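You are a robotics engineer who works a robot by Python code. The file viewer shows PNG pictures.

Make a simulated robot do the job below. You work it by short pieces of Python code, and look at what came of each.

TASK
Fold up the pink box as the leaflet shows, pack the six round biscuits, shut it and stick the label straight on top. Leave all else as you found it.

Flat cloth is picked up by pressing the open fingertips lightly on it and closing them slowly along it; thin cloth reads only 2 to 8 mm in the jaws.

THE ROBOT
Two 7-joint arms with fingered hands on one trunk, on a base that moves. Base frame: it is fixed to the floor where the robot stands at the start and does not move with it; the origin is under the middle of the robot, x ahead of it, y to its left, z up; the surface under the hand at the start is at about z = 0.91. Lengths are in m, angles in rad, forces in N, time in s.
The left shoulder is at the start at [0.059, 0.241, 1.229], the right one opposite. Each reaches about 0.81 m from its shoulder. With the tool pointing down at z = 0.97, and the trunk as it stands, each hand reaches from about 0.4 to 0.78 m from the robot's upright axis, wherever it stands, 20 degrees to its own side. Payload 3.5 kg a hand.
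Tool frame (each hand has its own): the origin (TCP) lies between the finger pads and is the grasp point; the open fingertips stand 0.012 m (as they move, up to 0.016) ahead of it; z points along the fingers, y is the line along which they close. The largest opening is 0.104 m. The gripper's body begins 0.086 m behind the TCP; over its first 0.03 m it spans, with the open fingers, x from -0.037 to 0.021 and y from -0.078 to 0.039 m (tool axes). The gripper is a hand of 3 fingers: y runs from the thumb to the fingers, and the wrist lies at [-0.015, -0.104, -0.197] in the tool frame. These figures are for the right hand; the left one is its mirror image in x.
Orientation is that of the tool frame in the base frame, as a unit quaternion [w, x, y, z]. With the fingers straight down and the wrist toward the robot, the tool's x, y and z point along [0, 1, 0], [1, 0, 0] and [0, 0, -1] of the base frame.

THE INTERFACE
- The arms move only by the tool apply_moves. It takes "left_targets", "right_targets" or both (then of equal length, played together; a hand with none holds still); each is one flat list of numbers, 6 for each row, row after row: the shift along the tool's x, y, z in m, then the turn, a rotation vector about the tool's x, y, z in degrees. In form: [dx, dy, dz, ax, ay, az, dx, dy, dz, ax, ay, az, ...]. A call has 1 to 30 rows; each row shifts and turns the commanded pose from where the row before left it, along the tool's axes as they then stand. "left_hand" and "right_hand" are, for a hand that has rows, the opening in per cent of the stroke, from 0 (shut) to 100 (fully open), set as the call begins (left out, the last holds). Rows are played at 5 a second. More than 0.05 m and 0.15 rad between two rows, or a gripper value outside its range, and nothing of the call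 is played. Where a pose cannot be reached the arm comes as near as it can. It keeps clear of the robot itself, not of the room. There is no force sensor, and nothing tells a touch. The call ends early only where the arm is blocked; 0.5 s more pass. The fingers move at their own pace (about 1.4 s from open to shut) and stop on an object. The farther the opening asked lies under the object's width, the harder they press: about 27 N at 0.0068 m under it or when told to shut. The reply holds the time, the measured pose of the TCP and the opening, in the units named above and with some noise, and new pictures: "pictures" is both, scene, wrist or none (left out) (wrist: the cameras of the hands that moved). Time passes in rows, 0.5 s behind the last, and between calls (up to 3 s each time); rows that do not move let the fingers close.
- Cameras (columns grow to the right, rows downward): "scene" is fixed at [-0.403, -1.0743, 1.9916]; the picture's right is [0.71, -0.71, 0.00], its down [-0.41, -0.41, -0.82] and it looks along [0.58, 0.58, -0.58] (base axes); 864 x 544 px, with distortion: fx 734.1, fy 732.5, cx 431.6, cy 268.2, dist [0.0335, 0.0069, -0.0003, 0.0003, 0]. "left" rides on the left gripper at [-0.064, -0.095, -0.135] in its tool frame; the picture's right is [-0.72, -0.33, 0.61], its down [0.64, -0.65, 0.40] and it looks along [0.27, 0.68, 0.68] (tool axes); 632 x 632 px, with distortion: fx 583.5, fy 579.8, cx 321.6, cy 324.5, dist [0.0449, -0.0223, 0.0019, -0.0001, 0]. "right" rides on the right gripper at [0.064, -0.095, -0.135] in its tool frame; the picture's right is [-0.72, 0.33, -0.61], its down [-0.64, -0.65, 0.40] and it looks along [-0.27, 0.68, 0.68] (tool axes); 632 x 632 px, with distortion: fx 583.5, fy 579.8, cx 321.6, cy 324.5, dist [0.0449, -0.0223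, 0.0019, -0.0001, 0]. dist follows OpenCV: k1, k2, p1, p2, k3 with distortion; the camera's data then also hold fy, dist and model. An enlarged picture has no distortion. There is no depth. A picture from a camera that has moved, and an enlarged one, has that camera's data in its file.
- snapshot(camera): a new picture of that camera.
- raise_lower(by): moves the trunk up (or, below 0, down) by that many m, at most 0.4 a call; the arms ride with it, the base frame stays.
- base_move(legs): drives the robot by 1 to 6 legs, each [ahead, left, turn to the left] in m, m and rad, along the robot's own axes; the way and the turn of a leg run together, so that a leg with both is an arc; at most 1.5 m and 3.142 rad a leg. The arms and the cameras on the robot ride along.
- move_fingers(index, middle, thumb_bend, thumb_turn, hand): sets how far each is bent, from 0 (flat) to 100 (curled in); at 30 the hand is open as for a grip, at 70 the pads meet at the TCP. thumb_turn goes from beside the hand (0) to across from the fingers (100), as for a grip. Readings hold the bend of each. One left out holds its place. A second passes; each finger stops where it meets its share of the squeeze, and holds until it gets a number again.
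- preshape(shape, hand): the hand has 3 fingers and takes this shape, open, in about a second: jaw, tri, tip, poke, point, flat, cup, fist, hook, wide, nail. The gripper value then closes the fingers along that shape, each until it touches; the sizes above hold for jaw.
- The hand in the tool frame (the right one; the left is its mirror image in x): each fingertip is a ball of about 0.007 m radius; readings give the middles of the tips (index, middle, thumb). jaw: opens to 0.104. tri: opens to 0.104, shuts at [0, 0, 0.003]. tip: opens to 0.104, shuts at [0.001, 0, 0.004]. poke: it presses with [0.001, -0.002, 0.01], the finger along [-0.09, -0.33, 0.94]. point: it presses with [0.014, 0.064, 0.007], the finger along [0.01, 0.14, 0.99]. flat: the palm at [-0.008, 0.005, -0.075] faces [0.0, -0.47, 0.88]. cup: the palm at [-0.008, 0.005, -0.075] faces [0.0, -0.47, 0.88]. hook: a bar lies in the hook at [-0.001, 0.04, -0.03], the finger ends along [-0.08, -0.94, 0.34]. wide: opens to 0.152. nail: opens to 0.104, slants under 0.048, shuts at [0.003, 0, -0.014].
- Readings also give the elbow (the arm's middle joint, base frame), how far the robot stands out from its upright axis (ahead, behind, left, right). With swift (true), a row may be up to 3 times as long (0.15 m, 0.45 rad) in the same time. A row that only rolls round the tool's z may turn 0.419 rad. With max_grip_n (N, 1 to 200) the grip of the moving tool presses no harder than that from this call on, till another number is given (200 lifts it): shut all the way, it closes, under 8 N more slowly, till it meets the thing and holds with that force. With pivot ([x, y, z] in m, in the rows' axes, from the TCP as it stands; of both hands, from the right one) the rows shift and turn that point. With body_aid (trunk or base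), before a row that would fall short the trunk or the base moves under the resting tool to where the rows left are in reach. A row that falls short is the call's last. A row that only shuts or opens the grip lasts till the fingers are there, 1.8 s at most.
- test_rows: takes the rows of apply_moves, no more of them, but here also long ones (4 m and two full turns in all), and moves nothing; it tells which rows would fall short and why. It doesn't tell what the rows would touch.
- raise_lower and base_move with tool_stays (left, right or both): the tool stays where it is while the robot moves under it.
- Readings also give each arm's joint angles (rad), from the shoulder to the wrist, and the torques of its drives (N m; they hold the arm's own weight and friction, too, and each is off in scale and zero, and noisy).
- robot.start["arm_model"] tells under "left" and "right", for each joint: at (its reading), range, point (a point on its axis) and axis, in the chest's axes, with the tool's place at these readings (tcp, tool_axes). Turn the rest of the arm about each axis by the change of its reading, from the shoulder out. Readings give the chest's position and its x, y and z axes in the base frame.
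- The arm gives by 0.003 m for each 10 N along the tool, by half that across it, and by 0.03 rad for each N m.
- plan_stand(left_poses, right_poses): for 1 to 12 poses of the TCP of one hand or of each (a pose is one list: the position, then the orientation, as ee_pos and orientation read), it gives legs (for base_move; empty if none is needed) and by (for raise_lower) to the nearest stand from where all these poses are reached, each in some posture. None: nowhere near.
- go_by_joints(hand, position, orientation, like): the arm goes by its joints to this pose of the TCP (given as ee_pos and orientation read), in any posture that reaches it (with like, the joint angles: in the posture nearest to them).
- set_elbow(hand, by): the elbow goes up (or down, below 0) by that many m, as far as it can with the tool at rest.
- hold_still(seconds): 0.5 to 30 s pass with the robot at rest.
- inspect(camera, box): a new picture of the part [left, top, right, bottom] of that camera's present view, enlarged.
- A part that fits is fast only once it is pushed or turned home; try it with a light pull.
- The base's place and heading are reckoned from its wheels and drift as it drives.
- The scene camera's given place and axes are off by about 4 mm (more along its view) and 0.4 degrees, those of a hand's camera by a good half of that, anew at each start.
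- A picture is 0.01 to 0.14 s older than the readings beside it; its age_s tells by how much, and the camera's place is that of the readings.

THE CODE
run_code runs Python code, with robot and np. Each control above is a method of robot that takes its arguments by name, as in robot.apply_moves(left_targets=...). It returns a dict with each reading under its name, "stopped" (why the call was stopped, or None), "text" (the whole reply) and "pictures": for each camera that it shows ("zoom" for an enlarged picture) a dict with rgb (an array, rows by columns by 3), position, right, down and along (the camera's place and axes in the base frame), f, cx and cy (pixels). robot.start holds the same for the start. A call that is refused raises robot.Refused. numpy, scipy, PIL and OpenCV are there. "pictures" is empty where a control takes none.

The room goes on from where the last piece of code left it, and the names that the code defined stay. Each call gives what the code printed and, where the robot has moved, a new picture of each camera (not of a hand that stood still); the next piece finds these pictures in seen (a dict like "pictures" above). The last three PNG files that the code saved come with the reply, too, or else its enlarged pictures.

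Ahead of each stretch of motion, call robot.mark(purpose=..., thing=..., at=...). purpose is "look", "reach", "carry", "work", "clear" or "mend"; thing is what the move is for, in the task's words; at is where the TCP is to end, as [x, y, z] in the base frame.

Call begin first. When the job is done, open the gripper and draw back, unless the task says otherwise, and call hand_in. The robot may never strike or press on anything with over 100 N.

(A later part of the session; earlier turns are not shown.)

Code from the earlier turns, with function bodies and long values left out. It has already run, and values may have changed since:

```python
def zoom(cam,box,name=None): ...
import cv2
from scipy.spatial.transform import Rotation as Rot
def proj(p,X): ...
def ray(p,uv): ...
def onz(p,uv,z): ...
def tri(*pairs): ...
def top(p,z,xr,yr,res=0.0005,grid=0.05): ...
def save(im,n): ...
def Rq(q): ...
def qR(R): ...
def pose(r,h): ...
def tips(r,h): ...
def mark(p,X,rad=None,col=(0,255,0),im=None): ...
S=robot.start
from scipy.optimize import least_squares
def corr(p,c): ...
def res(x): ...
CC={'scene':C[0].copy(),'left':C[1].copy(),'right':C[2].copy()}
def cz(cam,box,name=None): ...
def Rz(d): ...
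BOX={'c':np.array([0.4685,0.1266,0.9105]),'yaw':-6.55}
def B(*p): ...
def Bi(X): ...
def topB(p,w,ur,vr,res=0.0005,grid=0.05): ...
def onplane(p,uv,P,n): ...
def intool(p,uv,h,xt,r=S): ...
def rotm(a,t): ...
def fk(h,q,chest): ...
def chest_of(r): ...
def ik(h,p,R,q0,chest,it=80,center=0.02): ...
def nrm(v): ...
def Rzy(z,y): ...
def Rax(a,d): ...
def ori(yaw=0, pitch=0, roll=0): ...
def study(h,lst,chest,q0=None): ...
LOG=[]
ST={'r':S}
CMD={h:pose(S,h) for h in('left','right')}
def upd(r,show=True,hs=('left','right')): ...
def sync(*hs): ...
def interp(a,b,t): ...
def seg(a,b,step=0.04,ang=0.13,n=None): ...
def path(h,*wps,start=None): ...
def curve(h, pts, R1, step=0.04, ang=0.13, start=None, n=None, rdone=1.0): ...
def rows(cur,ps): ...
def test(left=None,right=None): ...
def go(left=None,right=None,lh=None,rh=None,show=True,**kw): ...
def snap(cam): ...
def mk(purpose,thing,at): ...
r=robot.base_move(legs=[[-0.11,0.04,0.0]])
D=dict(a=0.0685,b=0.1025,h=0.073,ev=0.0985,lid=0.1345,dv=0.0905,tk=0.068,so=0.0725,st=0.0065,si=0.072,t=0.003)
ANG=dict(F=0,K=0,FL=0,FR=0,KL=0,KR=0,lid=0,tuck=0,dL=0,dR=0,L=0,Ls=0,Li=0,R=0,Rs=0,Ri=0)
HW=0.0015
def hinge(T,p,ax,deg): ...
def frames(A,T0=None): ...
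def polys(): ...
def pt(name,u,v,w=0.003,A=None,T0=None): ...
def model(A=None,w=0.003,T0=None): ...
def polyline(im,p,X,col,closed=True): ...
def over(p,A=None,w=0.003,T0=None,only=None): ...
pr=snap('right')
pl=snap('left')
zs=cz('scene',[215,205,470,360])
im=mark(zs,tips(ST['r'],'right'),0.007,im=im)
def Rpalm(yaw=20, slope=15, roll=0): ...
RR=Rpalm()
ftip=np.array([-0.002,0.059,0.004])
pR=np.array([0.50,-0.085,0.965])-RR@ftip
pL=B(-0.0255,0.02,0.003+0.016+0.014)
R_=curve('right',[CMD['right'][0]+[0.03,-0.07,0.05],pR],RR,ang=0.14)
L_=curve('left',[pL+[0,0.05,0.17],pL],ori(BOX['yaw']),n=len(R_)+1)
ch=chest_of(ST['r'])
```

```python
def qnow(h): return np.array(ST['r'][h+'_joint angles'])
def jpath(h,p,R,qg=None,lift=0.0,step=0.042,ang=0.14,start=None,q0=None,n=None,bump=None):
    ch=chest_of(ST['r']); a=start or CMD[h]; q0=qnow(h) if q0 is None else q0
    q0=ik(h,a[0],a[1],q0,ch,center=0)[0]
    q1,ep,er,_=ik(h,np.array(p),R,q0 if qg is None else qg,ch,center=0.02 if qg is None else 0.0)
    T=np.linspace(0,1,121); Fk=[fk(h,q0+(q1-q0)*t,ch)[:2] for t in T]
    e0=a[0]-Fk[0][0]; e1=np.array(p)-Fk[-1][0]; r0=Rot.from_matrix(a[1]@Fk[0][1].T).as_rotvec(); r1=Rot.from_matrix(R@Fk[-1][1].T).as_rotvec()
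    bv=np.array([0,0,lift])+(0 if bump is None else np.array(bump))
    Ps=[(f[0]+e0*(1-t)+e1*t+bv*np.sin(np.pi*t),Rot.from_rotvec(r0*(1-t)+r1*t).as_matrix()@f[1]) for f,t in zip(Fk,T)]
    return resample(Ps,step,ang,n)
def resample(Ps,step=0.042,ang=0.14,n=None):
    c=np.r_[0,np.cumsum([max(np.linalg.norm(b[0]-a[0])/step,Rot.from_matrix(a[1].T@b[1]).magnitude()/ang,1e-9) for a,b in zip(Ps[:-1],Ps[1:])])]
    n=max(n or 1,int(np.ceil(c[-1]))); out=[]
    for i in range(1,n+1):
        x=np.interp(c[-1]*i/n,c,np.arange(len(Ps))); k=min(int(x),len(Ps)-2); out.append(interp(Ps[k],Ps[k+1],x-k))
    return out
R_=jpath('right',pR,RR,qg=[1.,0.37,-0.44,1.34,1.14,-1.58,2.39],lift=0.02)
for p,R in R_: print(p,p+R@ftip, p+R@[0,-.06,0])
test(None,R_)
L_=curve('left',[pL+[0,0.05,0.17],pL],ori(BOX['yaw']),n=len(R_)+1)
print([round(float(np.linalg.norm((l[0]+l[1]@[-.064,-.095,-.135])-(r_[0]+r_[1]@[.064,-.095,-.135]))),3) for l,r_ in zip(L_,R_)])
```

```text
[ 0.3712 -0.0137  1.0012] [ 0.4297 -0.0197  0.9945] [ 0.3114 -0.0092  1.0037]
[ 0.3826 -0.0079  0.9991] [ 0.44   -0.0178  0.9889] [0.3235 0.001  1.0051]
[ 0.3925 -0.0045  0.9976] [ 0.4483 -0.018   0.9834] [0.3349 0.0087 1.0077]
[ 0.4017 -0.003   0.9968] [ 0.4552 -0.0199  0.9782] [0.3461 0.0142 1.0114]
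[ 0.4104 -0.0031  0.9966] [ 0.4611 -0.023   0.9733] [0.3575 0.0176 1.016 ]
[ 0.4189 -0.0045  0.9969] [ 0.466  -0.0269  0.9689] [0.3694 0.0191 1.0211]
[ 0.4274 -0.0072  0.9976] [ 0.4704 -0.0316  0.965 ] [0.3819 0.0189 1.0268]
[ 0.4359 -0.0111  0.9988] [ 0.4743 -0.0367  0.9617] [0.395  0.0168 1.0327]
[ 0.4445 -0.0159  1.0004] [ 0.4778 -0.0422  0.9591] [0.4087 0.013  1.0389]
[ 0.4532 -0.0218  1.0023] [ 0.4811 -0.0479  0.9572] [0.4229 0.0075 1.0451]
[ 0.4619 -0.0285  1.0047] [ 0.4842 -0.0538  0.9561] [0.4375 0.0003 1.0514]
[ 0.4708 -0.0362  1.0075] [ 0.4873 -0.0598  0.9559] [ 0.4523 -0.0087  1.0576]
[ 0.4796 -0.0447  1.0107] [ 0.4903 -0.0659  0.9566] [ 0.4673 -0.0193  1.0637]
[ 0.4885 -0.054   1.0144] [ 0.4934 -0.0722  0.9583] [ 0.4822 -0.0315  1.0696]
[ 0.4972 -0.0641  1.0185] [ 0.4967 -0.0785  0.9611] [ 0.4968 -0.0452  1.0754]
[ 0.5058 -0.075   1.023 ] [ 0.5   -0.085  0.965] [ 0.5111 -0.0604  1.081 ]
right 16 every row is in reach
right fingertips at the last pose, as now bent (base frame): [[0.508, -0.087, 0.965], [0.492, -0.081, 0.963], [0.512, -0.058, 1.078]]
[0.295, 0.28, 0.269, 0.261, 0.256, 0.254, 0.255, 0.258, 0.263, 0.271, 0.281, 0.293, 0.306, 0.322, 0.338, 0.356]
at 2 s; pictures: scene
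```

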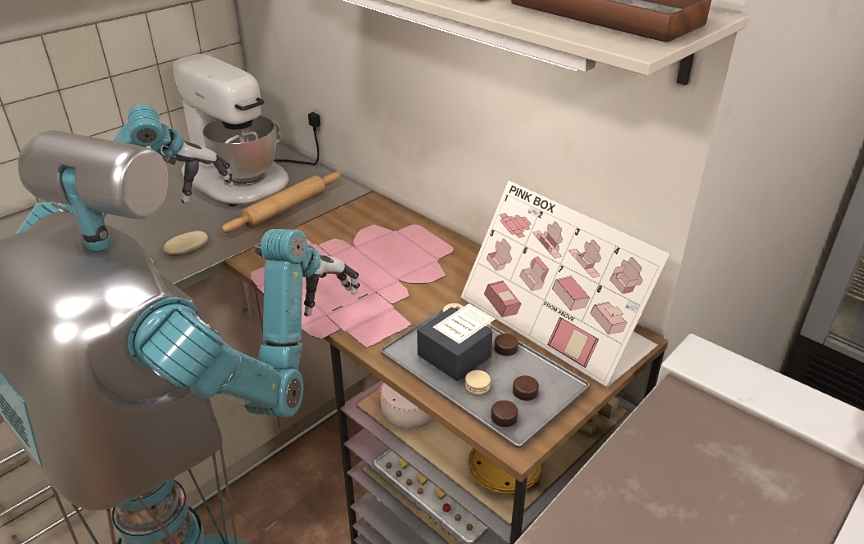

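```python
mk('reach','pink box',pL)
r=go(L_,R_,lh=48)
print(r['left_fingertips'],r['left_bend'],tips(r,'left'))
def views(A=None,T0=None,box=(215,150,470,360),only=None,cams=('left','right'),w=0.003):
    global pl,pr,zs
    pl=snap('left');pr=snap('right'); zs=cz('scene',box)
    save(np.hstack([over(p,A,w,T0,only) for p in (pl,pr)]),'a.png')
    im=over(zs,A,w,T0,only)
    for h in('left','right'): im=mark(zs,tips(ST['r'],h),0.007,(255,255,0),im)
    save(im,'b.png')
views()
```

```text
left p [0.441  0.1476 0.9424] dev mm [-1.3 -0.6 -1.1] deg [ 0.   0.2 -0. ] w 0.0492 q [ 0.98  0.43 -0.92  1.75  0.48 -1.49  0.81] tq [13.85, 0.0, 4.78, 3.68, -0.33, 0.53, 0.07]
right p [ 0.506  -0.0744  1.0209] dev mm [ 0.2  0.6 -2.1] deg [ 0.   0.2 -0. ] w 0.1035 q [ 0.94  0.19 -0.18  1.33  0.89 -1.74  2.29] tq [17.59, 0.41, 1.3, 4.04, 0.25, 0.18, -0.14]
[[-0.0061, 0.0321, 0.0042], [0.0111, 0.0323, 0.003], [0.0006, -0.0334, 0.0031]] [51.0, 51.0, 51.0, 100.0] [[0.4722 0.1379 0.9381]
 [0.4743 0.1549 0.9393]
 [0.4079 0.152  0.9394]]
at 5 s; pictures: scene, right, left, a.png, b.png
```

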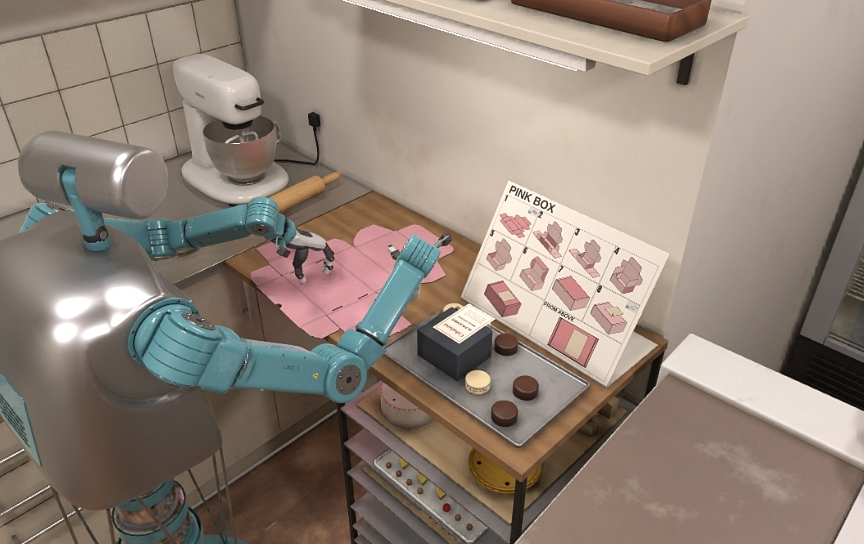

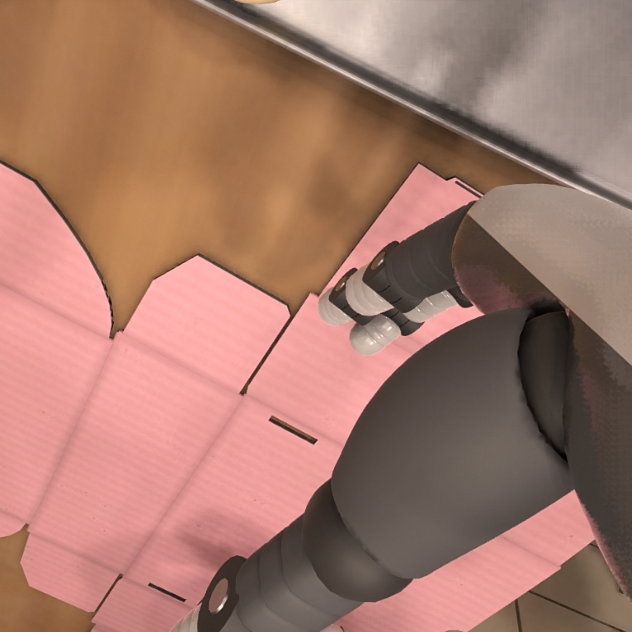

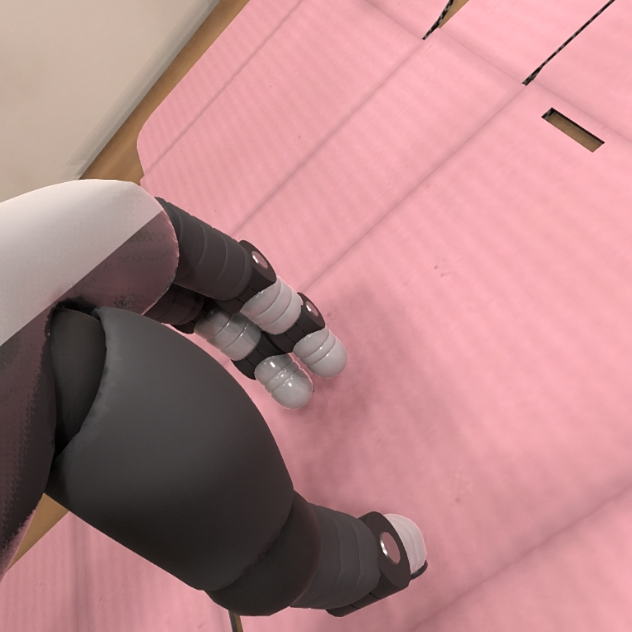

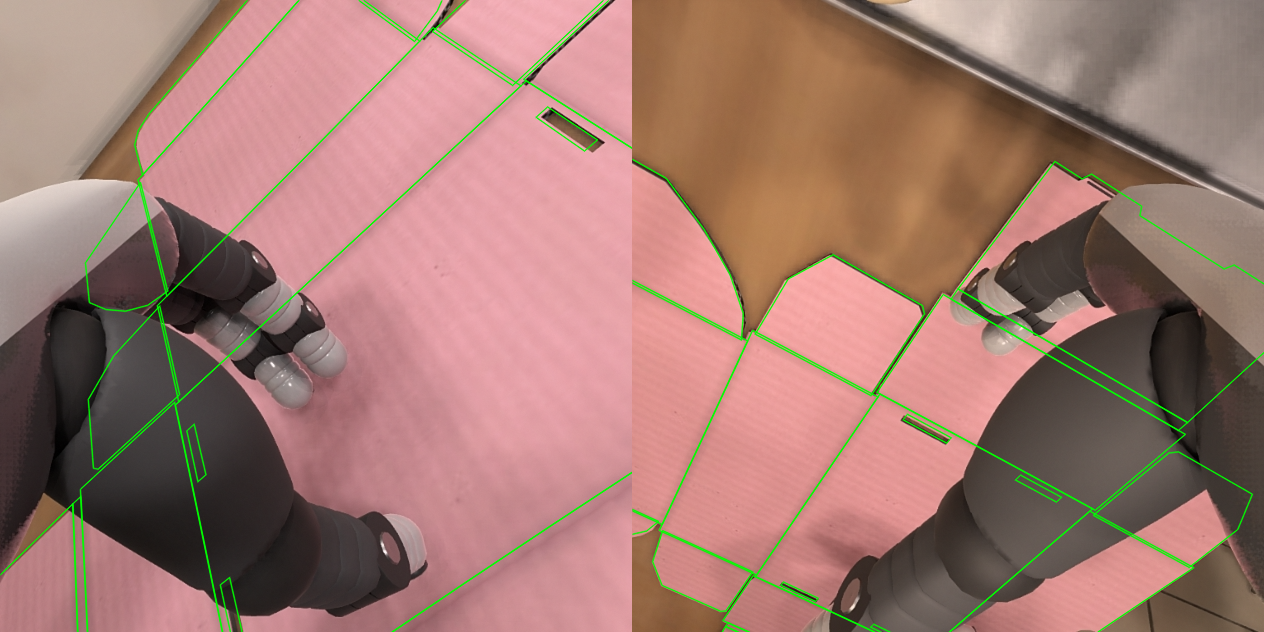

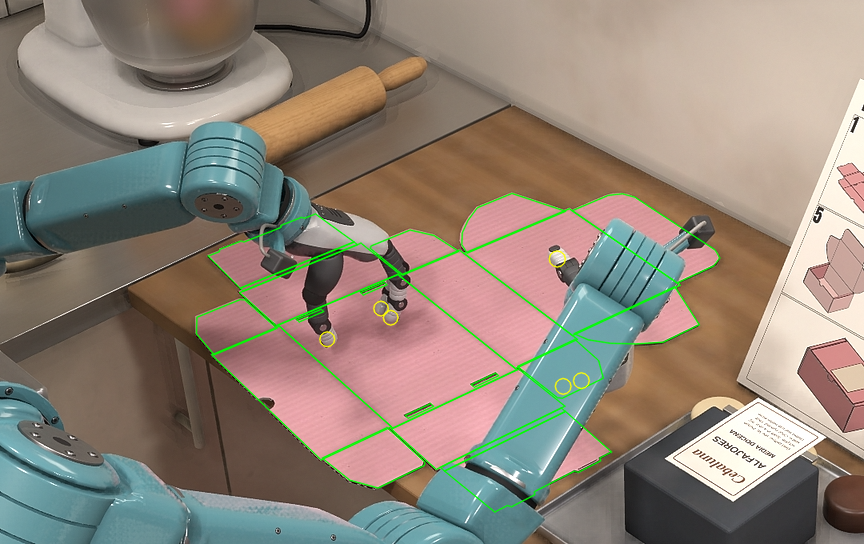

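```python
def level(ft):
    ft=np.array(ft); n=np.cross(ft[1]-ft[0],ft[2]-ft[0]); n=nrm(n*np.sign(n[2]))
    ax=np.cross(n,[0,0,1]); return rotm(nrm(ax),np.arcsin(np.linalg.norm(ax)))
ftL=np.array(r['left_fingertips']); Lv=level(ftL)
RL=ori(BOX['yaw'])@Lv
thumb=B(-0.057,0.02,0.003+0.007-0.002)
p=thumb-RL@ftL[2]; print(p,(p+ftL@RL.T))
mk('work','pink box',p)
r=go(path('left',(p+[0,0,0.005],RL,0.008),(p,RL,0.003)))
print(r['left_fingertips'],r['left_bend'],tips(r,'left'))
def wrench(h,r,r0):
    t,R,pts,ax=fk(h,r[h+'_joint angles'],chest_of(r)); J=np.cross(ax,t-pts)
    d=np.array(r[h+'_joint torques'])-np.array(r0[h+'_joint torques']); w=1/np.array([.6,.6,.4,.4,.1,.1,.1])
    return np.linalg.lstsq(J*w[:,None],d*w,rcond=None)[0]
print(wrench('left',r,LOG[-2]))
z=cz('left',[220,300,480,620],'a.png')
```

```text
[0.4441 0.1476 0.922 ] [[0.4753 0.1377 0.9185]
 [0.4775 0.1548 0.9185]
 [0.411  0.1518 0.9185]]
left p [0.4448 0.1478 0.9255] dev mm [0.7 0.2 3.5] deg [ 0.1 -0.7 -0.2] w 0.0494 q [ 0.92  0.45 -0.9   1.74  0.48 -1.39  0.82] tq [9.97, 1.36, 2.85, 2.41, 0.12, -0.25, 0.05]
[[-0.0061, 0.0321, 0.0042], [0.0111, 0.0323, 0.003], [0.0006, -0.0334, 0.0031]] [51.0, 51.0, 50.0, 100.0] [[0.476  0.1377 0.9224]
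 [0.4782 0.1548 0.9224]
 [0.4117 0.1521 0.9217]]
[-1.1722  0.6164 -6.1035]
at 7 s; pictures: scene, left, a.png
```

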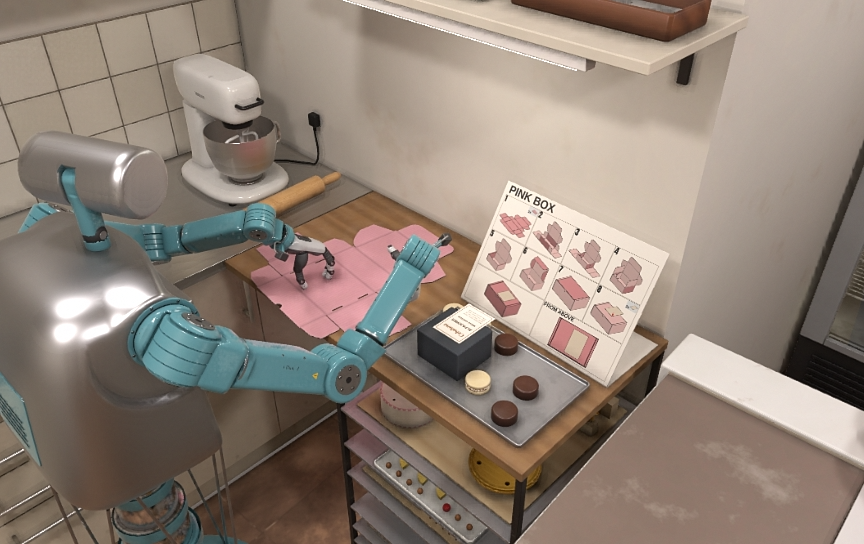

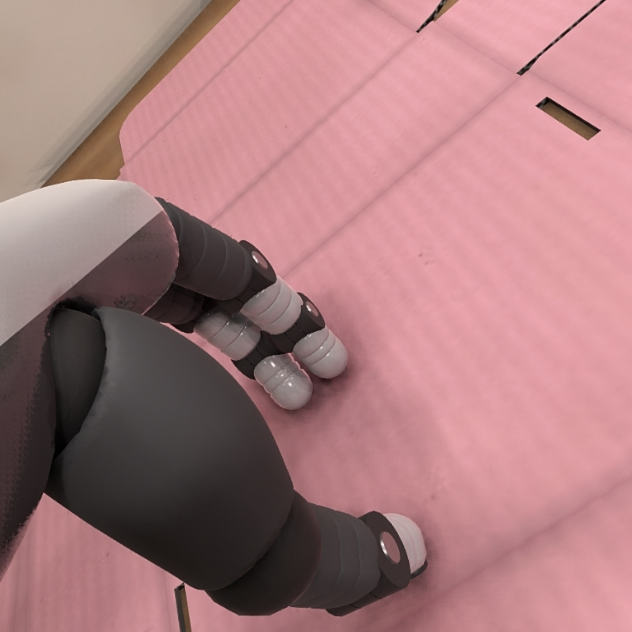

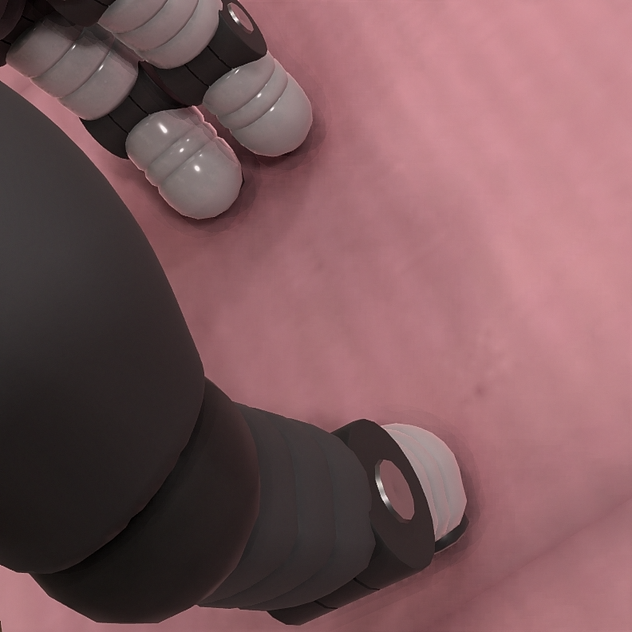

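```python
def moved(P,c1,yaw1):
    dR=Rz(yaw1-BOX['yaw']); return (np.array(c1)+dR@(P[0]-BOX['c']),dR@P[1])
c1=np.array([0.375,0.135,BOX['c'][2]])
tgt=moved(CMD['left'],c1,0.0); print(tgt[0])
mk('carry','pink box',tgt[0])
r=go(path('left',tgt+(0.011,)))
BOX['c']=c1;BOX['yaw']=0.0
print(tips(r,'left'))
views()
```

```text
[0.3514 0.1546 0.922 ]
left p [0.3517 0.1534 0.9253] dev mm [ 0.3 -1.2  3.3] deg [ 0.  -0.2 -0.1] w 0.0501 q [ 0.76  0.54 -0.92  2.13  0.34 -1.62  1.07] tq [8.51, 1.09, 2.73, 2.72, 0.19, -0.26, -0.03]
[[0.3838 0.147  0.9219]
 [0.3841 0.1642 0.922 ]
 [0.3191 0.1524 0.922 ]]
at 9 s; pictures: scene, left, a.png, b.png
```

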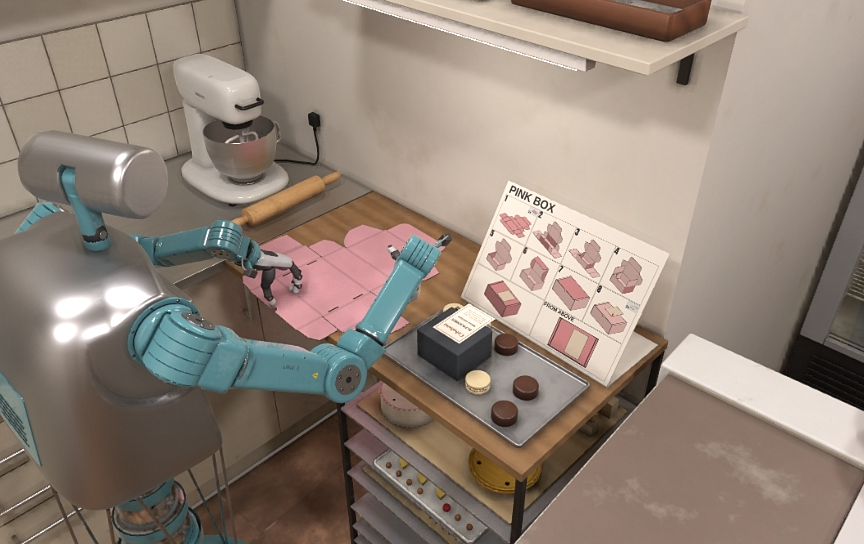

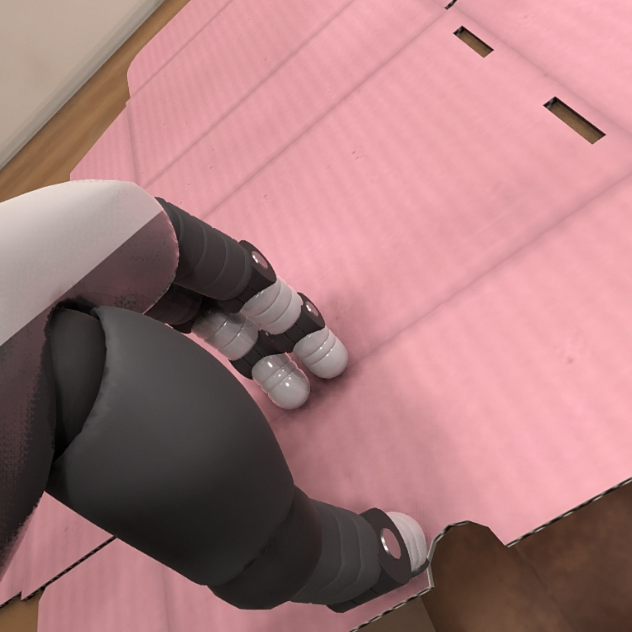

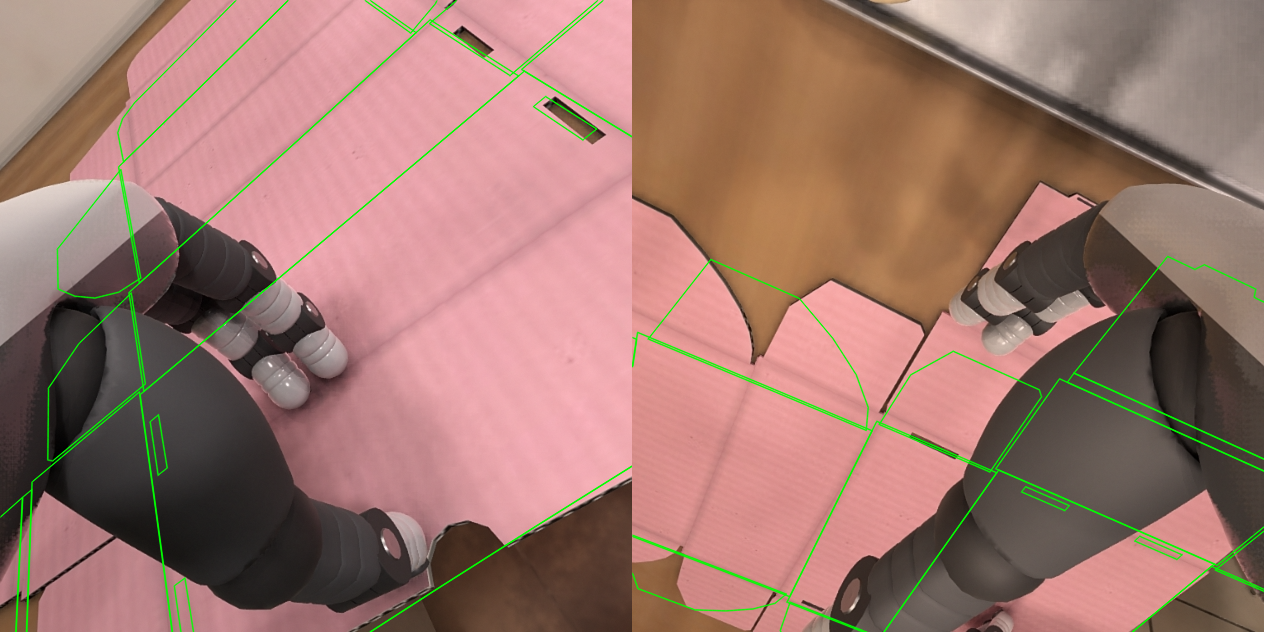

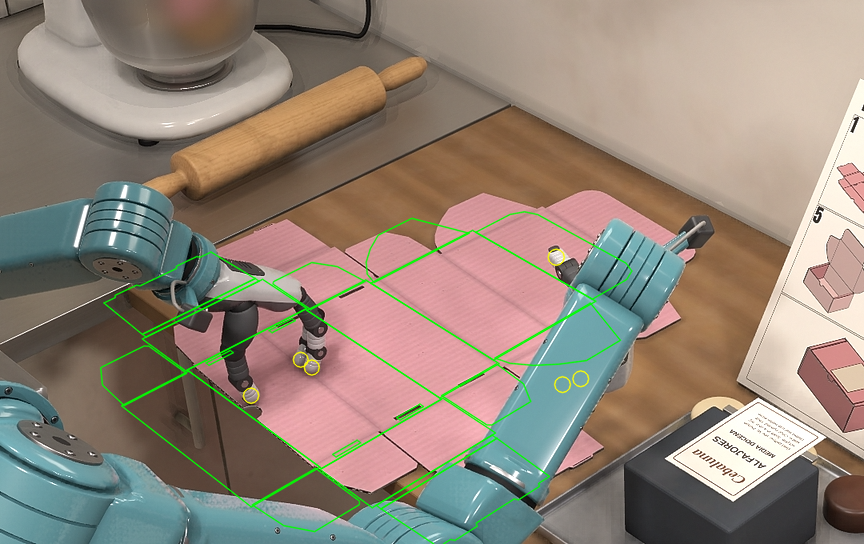

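```python
def fitbox(obs,free=('x','y','yaw'),A=None,show=True,tilt=None):
    # obs: (pic, panel, (u,v,w), pixel); free: box pose and panel angles
    A=dict(A or ANG); c0=BOX['c'].copy(); y0=BOX['yaw']
    def setx(x):
        c=c0.copy(); y=y0; A2=dict(A)
        for n,v in zip(free,x):
            if n in 'xyz': c['xyz'.index(n)]+=v/1000
            elif n=='yaw': y+=v
            else: A2[n]=A[n]+v
        BOX['c']=c;BOX['yaw']=y; return A2
    def f(x):
        A2=setx(x); out=[]
        for p,n,uvw,px in obs:
            X=pt(n,*uvw,A=A2); o,d=ray(p,px); e=(X-o)-d*((X-o)@d); out+=list(e*1000)
        return np.array(out)
    s_=least_squares(f,np.zeros(len(free))); e=np.linalg.norm(f(s_.x).reshape(-1,3),axis=1); A2=setx(s_.x)
    if show: print('c',BOX['c'],'yaw %.2f'%BOX['yaw'],{n:round(float(A2[n]),1) for n in free if n in A2},'res mm',np.round(e,1))
    return A2
W=0.003
obs=[(pr,'KR',(.123,-.164,W),(199,280)),(pr,'KR',(.1365,-.1395,W),(157,303)),(pr,'Ri',(.063,-.2535,W),(407,183)),(pr,'dR',(.202,-.1555,W),(40,216)),
     (zs,'Li',(.063,.2535,W),(289,220)),(zs,'dL',(.247,.1555,W),(483,193)),(zs,'FR',(-.123,-.164,W),(369,491)),(zs,'KR',(.123,-.164,W),(0,0))][:-1]
obs+=[(pl,'base',(-.05,-.099,W),(606,135)),(pl,'base',(-.0225,-.094,W),(544,105)),(pl,'base',(.0225,-.099,W),(494,50))]
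fitbox(obs,('x','y','yaw'))
print(Bi(tips(ST['r'],'left')))
views()
z=cz('left',[340,480,480,620],'c.png')
```

```text
c [0.4511 0.1324 0.9105] yaw -3.47 {} res mm [1.6 1.9 2.2 0.8 1.9 0.7 2.9 2.1 1.7 1.4]
[[-0.068   0.0104  0.0114]
 [-0.0688  0.0277  0.0115]
 [-0.1329  0.012   0.0115]]
at 9 s; pictures: a.png, b.png, c.png
```

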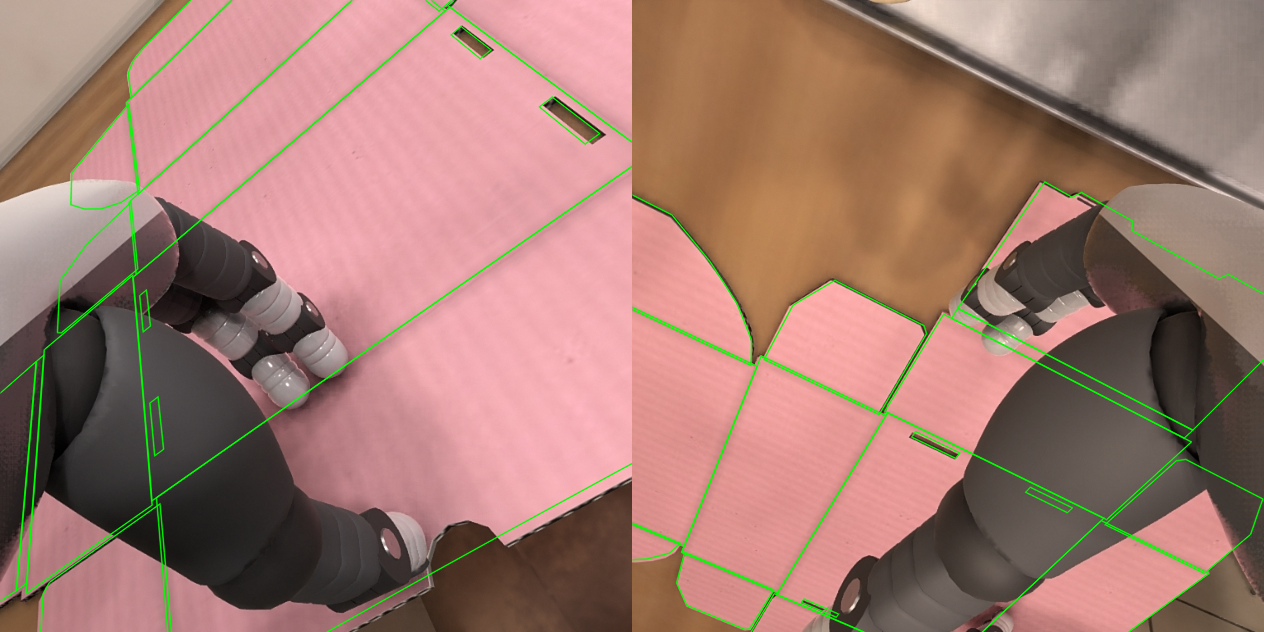

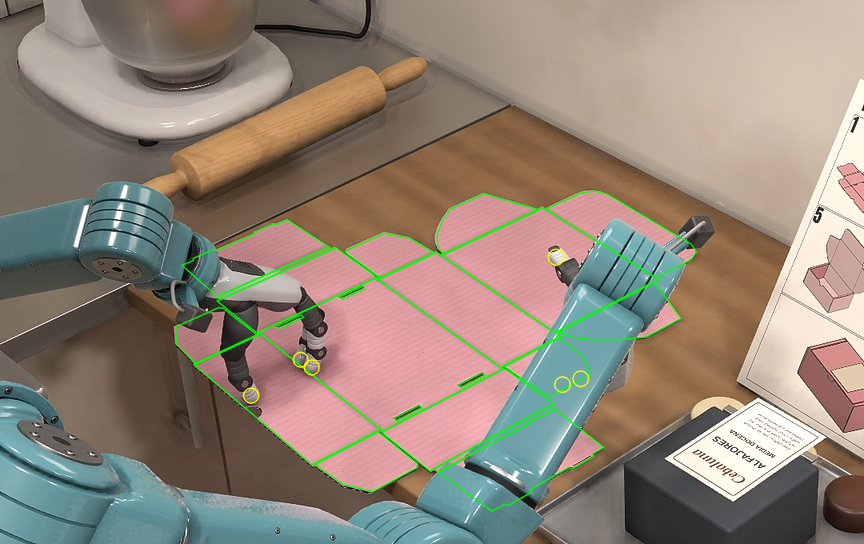

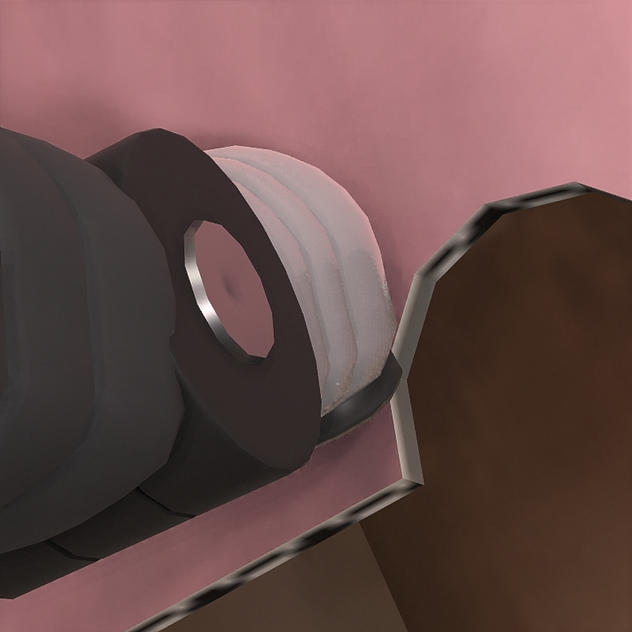

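```python
r=ST['r']; T_=tips(r,'left'); sc=snap('scene'); uv=proj(sc,T_); print(uv)
z=cz('scene',[255,265,320,315]); save(mark(z,T_,0.007),'a.png')
uv=proj(pr,T_); print(uv)
z2_=cz('right',[310,560,420,632],'b.png')
```

```text
[[296.0746 291.7549]
 [291.7802 288.7285]
 [272.496  302.6253]]
[[371.3841 621.5542]
 [359.82   633.7277]
 [455.1452 661.7564]]
at 9 s; pictures: a.png, b.png
```

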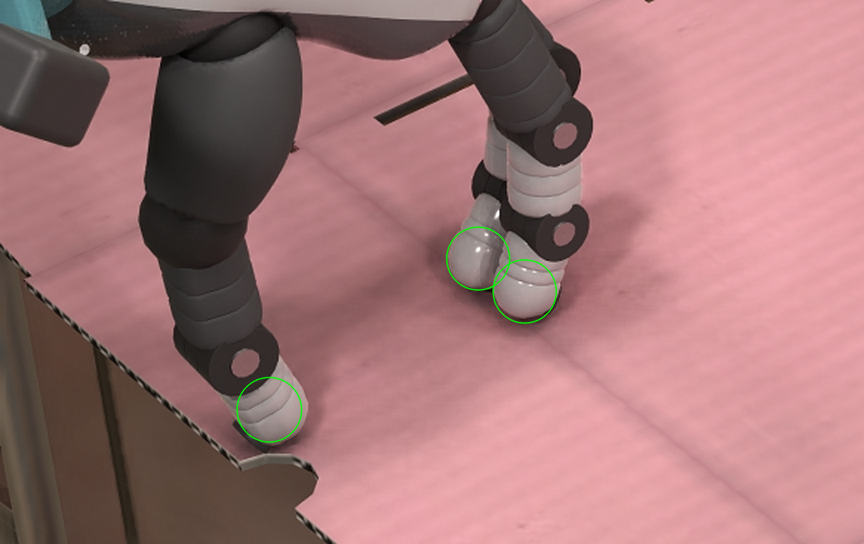

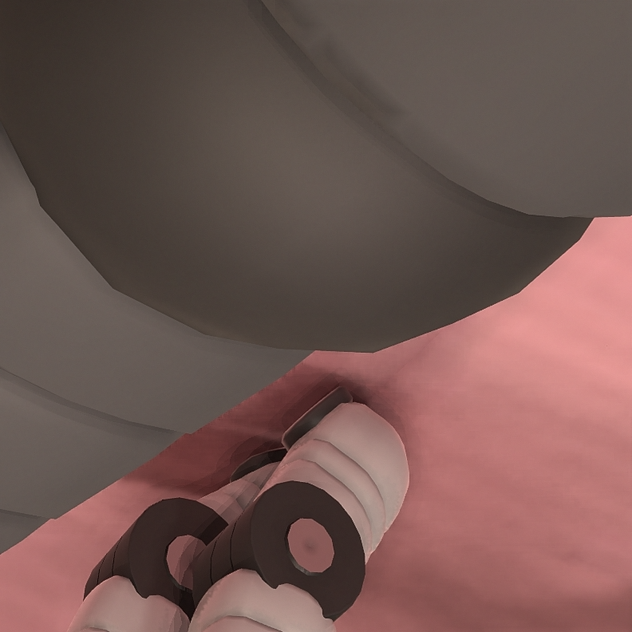

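```python
mk('mend','pink box',B(0.001,0.015,0.012))
p=B(0.001,0.015,0.003+0.009+0.014); 
r=go(curve('left',[CMD['left'][0]+[0,0,0.028],p],ori(BOX['yaw']),step=0.025))
r=upd(robot.preshape(shape='tip',hand='left'),hs=('left',))
print(r['left_fingertips'],r['left_bend'],Bi(tips(r,'left')))
z=cz('scene',[255,215,375,315]); save(mark(z,tips(r,'left'),0.007),'a.png')
```

```text
left p [0.4524 0.1477 0.9357] dev mm [-0.6  0.3 -0.8] deg [ 0.1 -0.1 -0.1] w 0.0502 q [ 0.96  0.39 -0.91  1.7   0.43 -1.5   0.83] tq [13.63, -0.45, 4.49, 3.86, -0.48, 0.56, 0.1]
left p [0.4525 0.1474 0.9359] dev mm [-0.5  0.  -0.6] deg [-0.1 -0.1  0.2] w 0.0956 q [ 0.96  0.39 -0.91  1.7   0.43 -1.5   0.83] tq [13.54, 0.16, 4.71, 3.63, -0.31, 0.46, 0.15]
[[-0.0001, 0.0556, 0.0029], [0.0091, -0.0038, -0.0423], [-0.0007, -0.0578, 0.0021]] [32.0, 91.0, 33.0, 98.0] [[ 0.0561  0.0151  0.0226]
 [-0.0034  0.0242  0.0677]
 [-0.0573  0.0141  0.0232]]
at 12 s; pictures: scene, left, a.png
```

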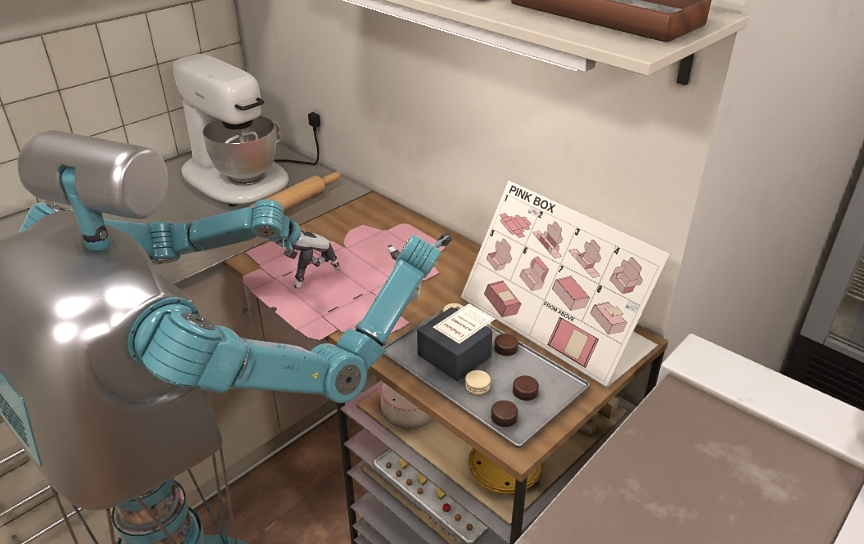

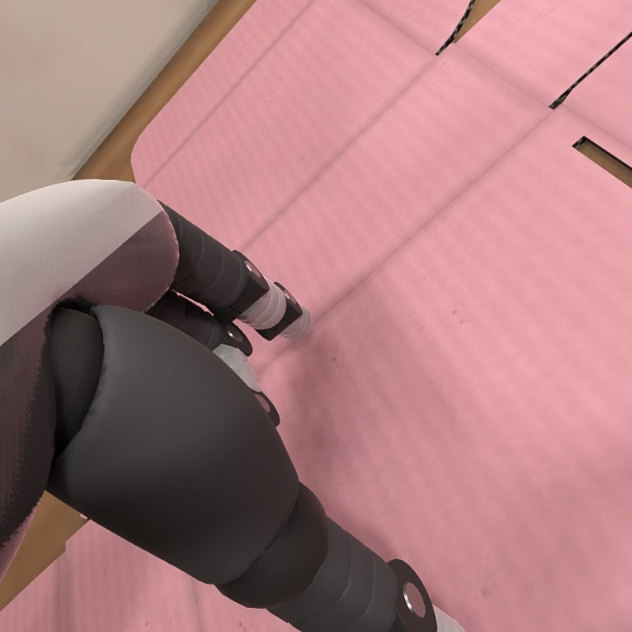

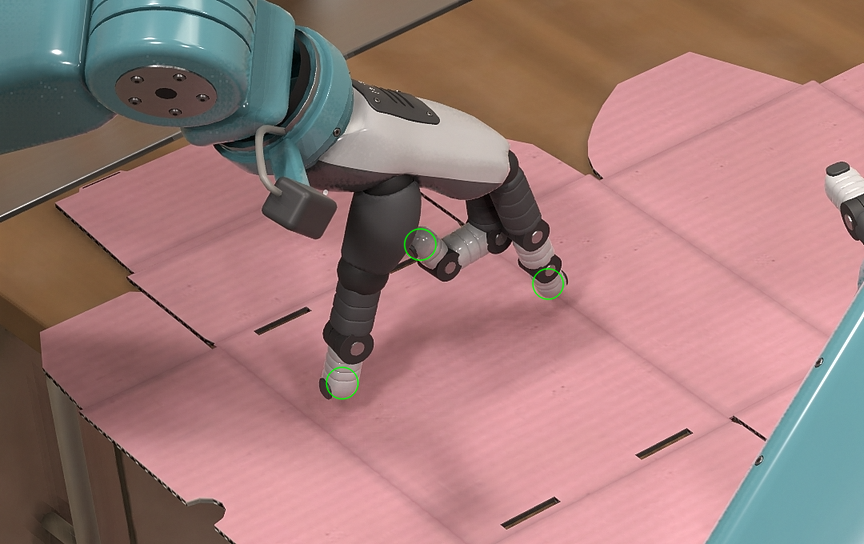

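```python
c1=np.array([0.375,0.135,BOX['c'][2]])
p=CMD['left'][0]+[0,0,-0.0148]; RL=ori(BOX['yaw'],-0.4)
tgt=moved((p,RL),c1,0.0)
mk('carry','pink box',tgt[0])
r0=ST['r']
r=go(path('left',(p,RL,0.005)),pictures='wrist'); print(wrench('left',r,r0))
def darkspot(im,box):
    g=im[box[1]:box[3],box[0]:box[2]].astype(float); m=(g[...,0]<130)
    yy,xx=np.nonzero(m); return np.array([xx.mean()+box[0],yy.mean()+box[1],len(xx)])
im0=r['pictures']['left']['rgb']
full=seg(CMD['left'],tgt,0.010)
r=go(full[:2],pictures='wrist'); im1=r['pictures']['left']['rgb']
a,b=darkspot(im0,(400,0,632,250)),darkspot(im1,(400,0,632,250)); print(a,b)
save(np.hstack([im0,im1]),'c.png')
if np.linalg.norm(a[:2]-b[:2])<8:
    r=go(full[2:]); BOX['c']=c1;BOX['yaw']=0.0; print('followed')
views()
```

```text
left p [0.4523 0.1465 0.921 ] dev mm [-0.7 -0.9 -0.7] deg [-0.   0.1  0.1] w 0.0955 q [ 0.96  0.39 -0.94  1.67  0.43 -1.46  0.85] tq [12.18, 0.33, 4.21, 4.16, -0.22, 0.33, 0.06]
[-0.7673  0.0711 -0.6515]
left p [0.4337 0.1477 0.9226] dev mm [-0.  -0.3  0.9] deg [-0.   0.1  0.2] w 0.104 q [ 0.93  0.42 -0.94  1.76  0.41 -1.51  0.89] tq [13.06, -0.41, 4.62, 3.59, -0.23, 0.37, 0.05]
[ 572.4943   93.9759 1491.    ] [ 549.5052   82.3664 1059.    ]
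at 14 s; pictures: scene, left, c.png, a.png, b.png
```

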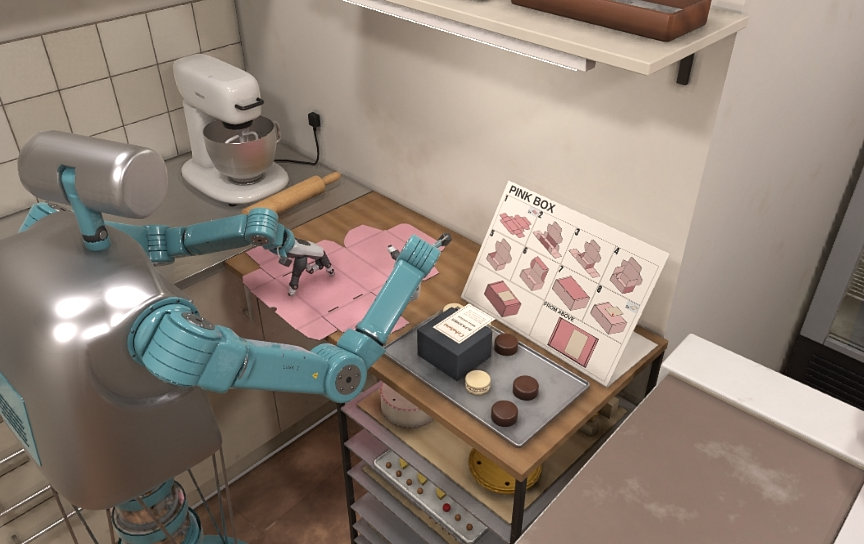

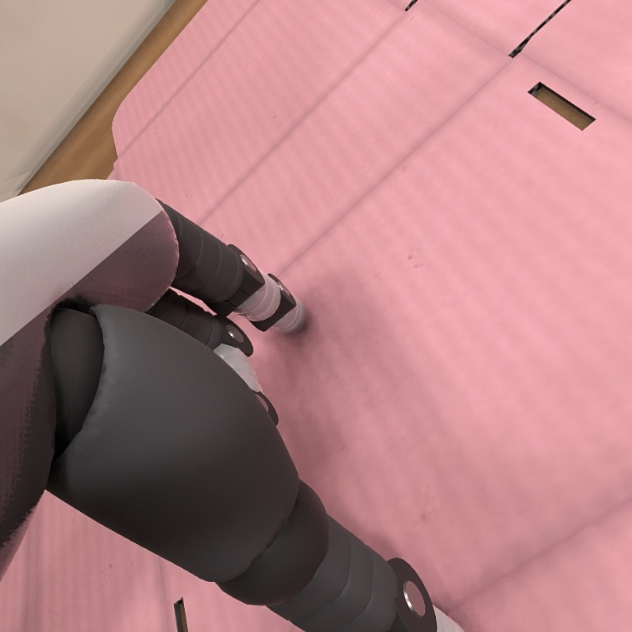

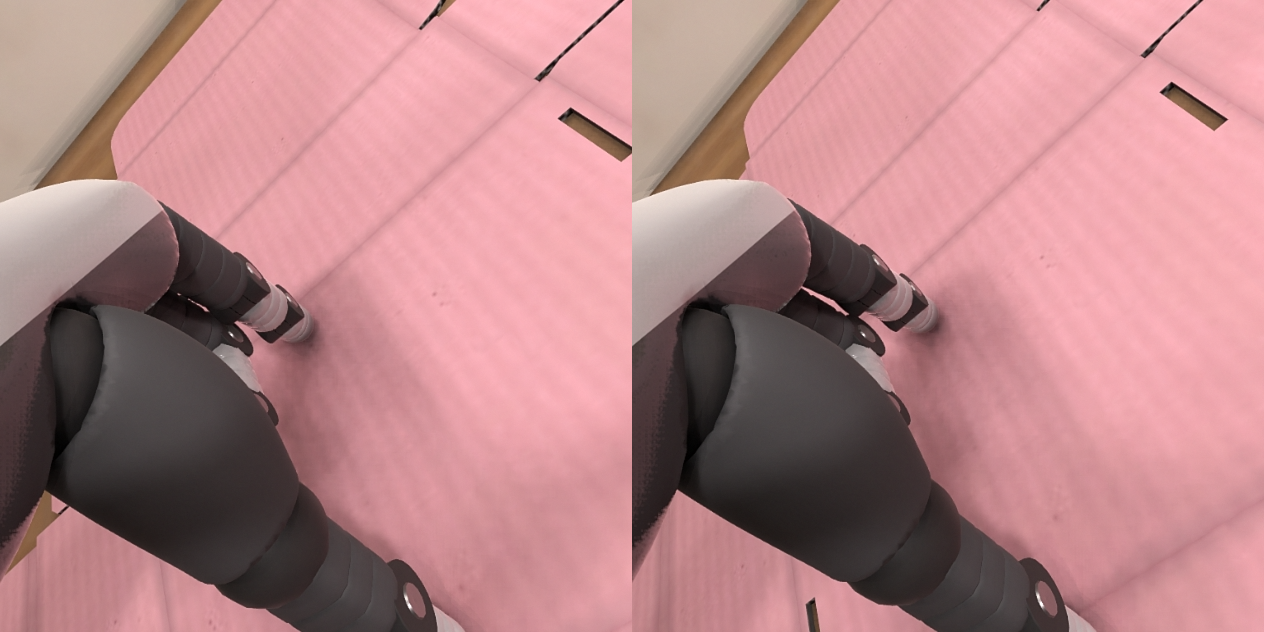

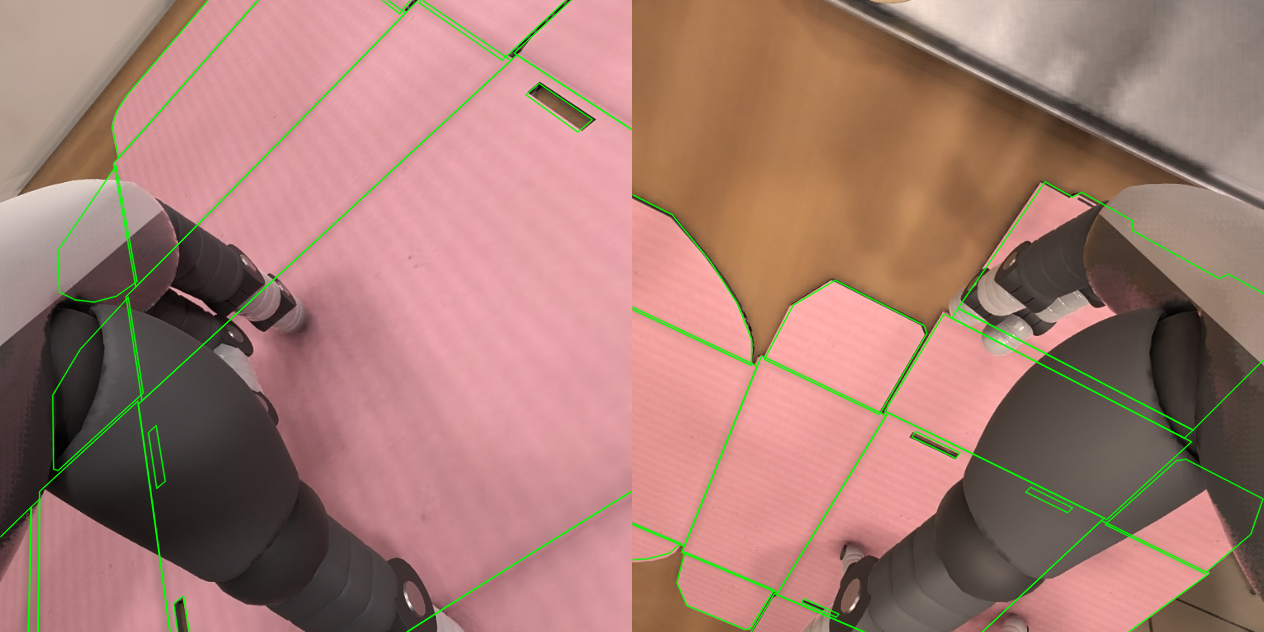

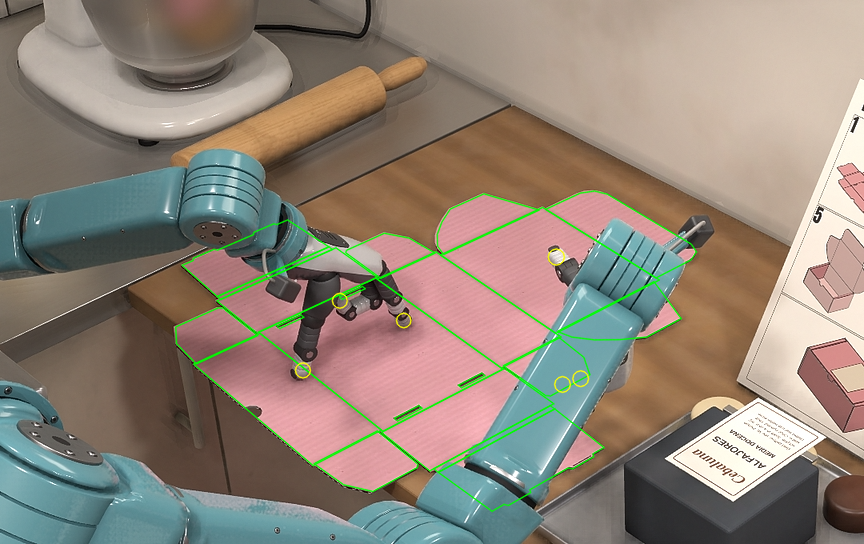

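```python
print(ST['r']['left_fingertips'],ST['r']['left_bend'])
ft=np.array(ST['r']['left_fingertips']); pit=np.degrees(np.arctan2(ft[0,2]-ft[2,2],ft[0,1]-ft[2,1])); print(pit)
p=CMD['left'][0]+[0,0,-0.0028]; RL=ori(BOX['yaw'],pit)
tgt=moved((p,RL),c1,0.0)
mk('carry','pink box',tgt[0])
r=go(path('left',(p,RL,0.003)),pictures='wrist'); print(wrench('left',r,r0),r['left_fingertips'])
im0=r['pictures']['left']['rgb']
full=seg(CMD['left'],tgt,0.010)
if wrench('left',r,r0)[2]<-2:
    r=go(full[:2],pictures='wrist'); im1=r['pictures']['left']['rgb']; print(r['left_fingertips'])
    a,b=darkspot(im0,(520,70,632,160)),darkspot(im1,(520,70,632,160)); print(a,b)
    save(np.hstack([im0,im1]),'c.png')
    if np.linalg.norm(a[:2]-b[:2])<9 and b[2]>0.7*a[2]:
        r=go(full[2:]); BOX['c']=c1;BOX['yaw']=0.0; print('followed',r['left_fingertips'])
views()
```

```text
[[0.0005, 0.0591, 0.0017], [0.0088, -0.0044, -0.0473], [-0.0006, -0.0582, 0.0013]] [30.0, 93.0, 30.0, 97.0]
0.19538126999661576
left p [0.434  0.1471 0.9217] dev mm [ 0.3 -0.9  2.8] deg [ 0.  -0.1 -0.1] w 0.1 q [ 0.92  0.42 -0.94  1.76  0.4  -1.49  0.88] tq [10.64, 0.53, 3.52, 3.43, 0.04, 0.09, 0.08]
[-1.0258  0.0778 -3.4282] [[0.0007, 0.0562, 0.0028], [0.0088, -0.0044, -0.0473], [0.0003, -0.06, 0.0022]]
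left p [0.4152 0.1469 0.9217] dev mm [ 0.7 -1.5  2.8] deg [ 0.  -0.1  0.1] w 0.0917 q [ 0.89  0.44 -0.94  1.85  0.38 -1.53  0.93] tq [10.93, 0.11, 3.47, 3.01, 0.03, 0.06, 0.0]
[[-0.0003, 0.0594, 0.0014], [0.0088, -0.0044, -0.0473], [0.0003, -0.0591, 0.0025]]
[554.369  108.1874 859.    ] [540.8737  96.2461 760.    ]
at 17 s; pictures: scene, left, c.png, a.png, b.png
```

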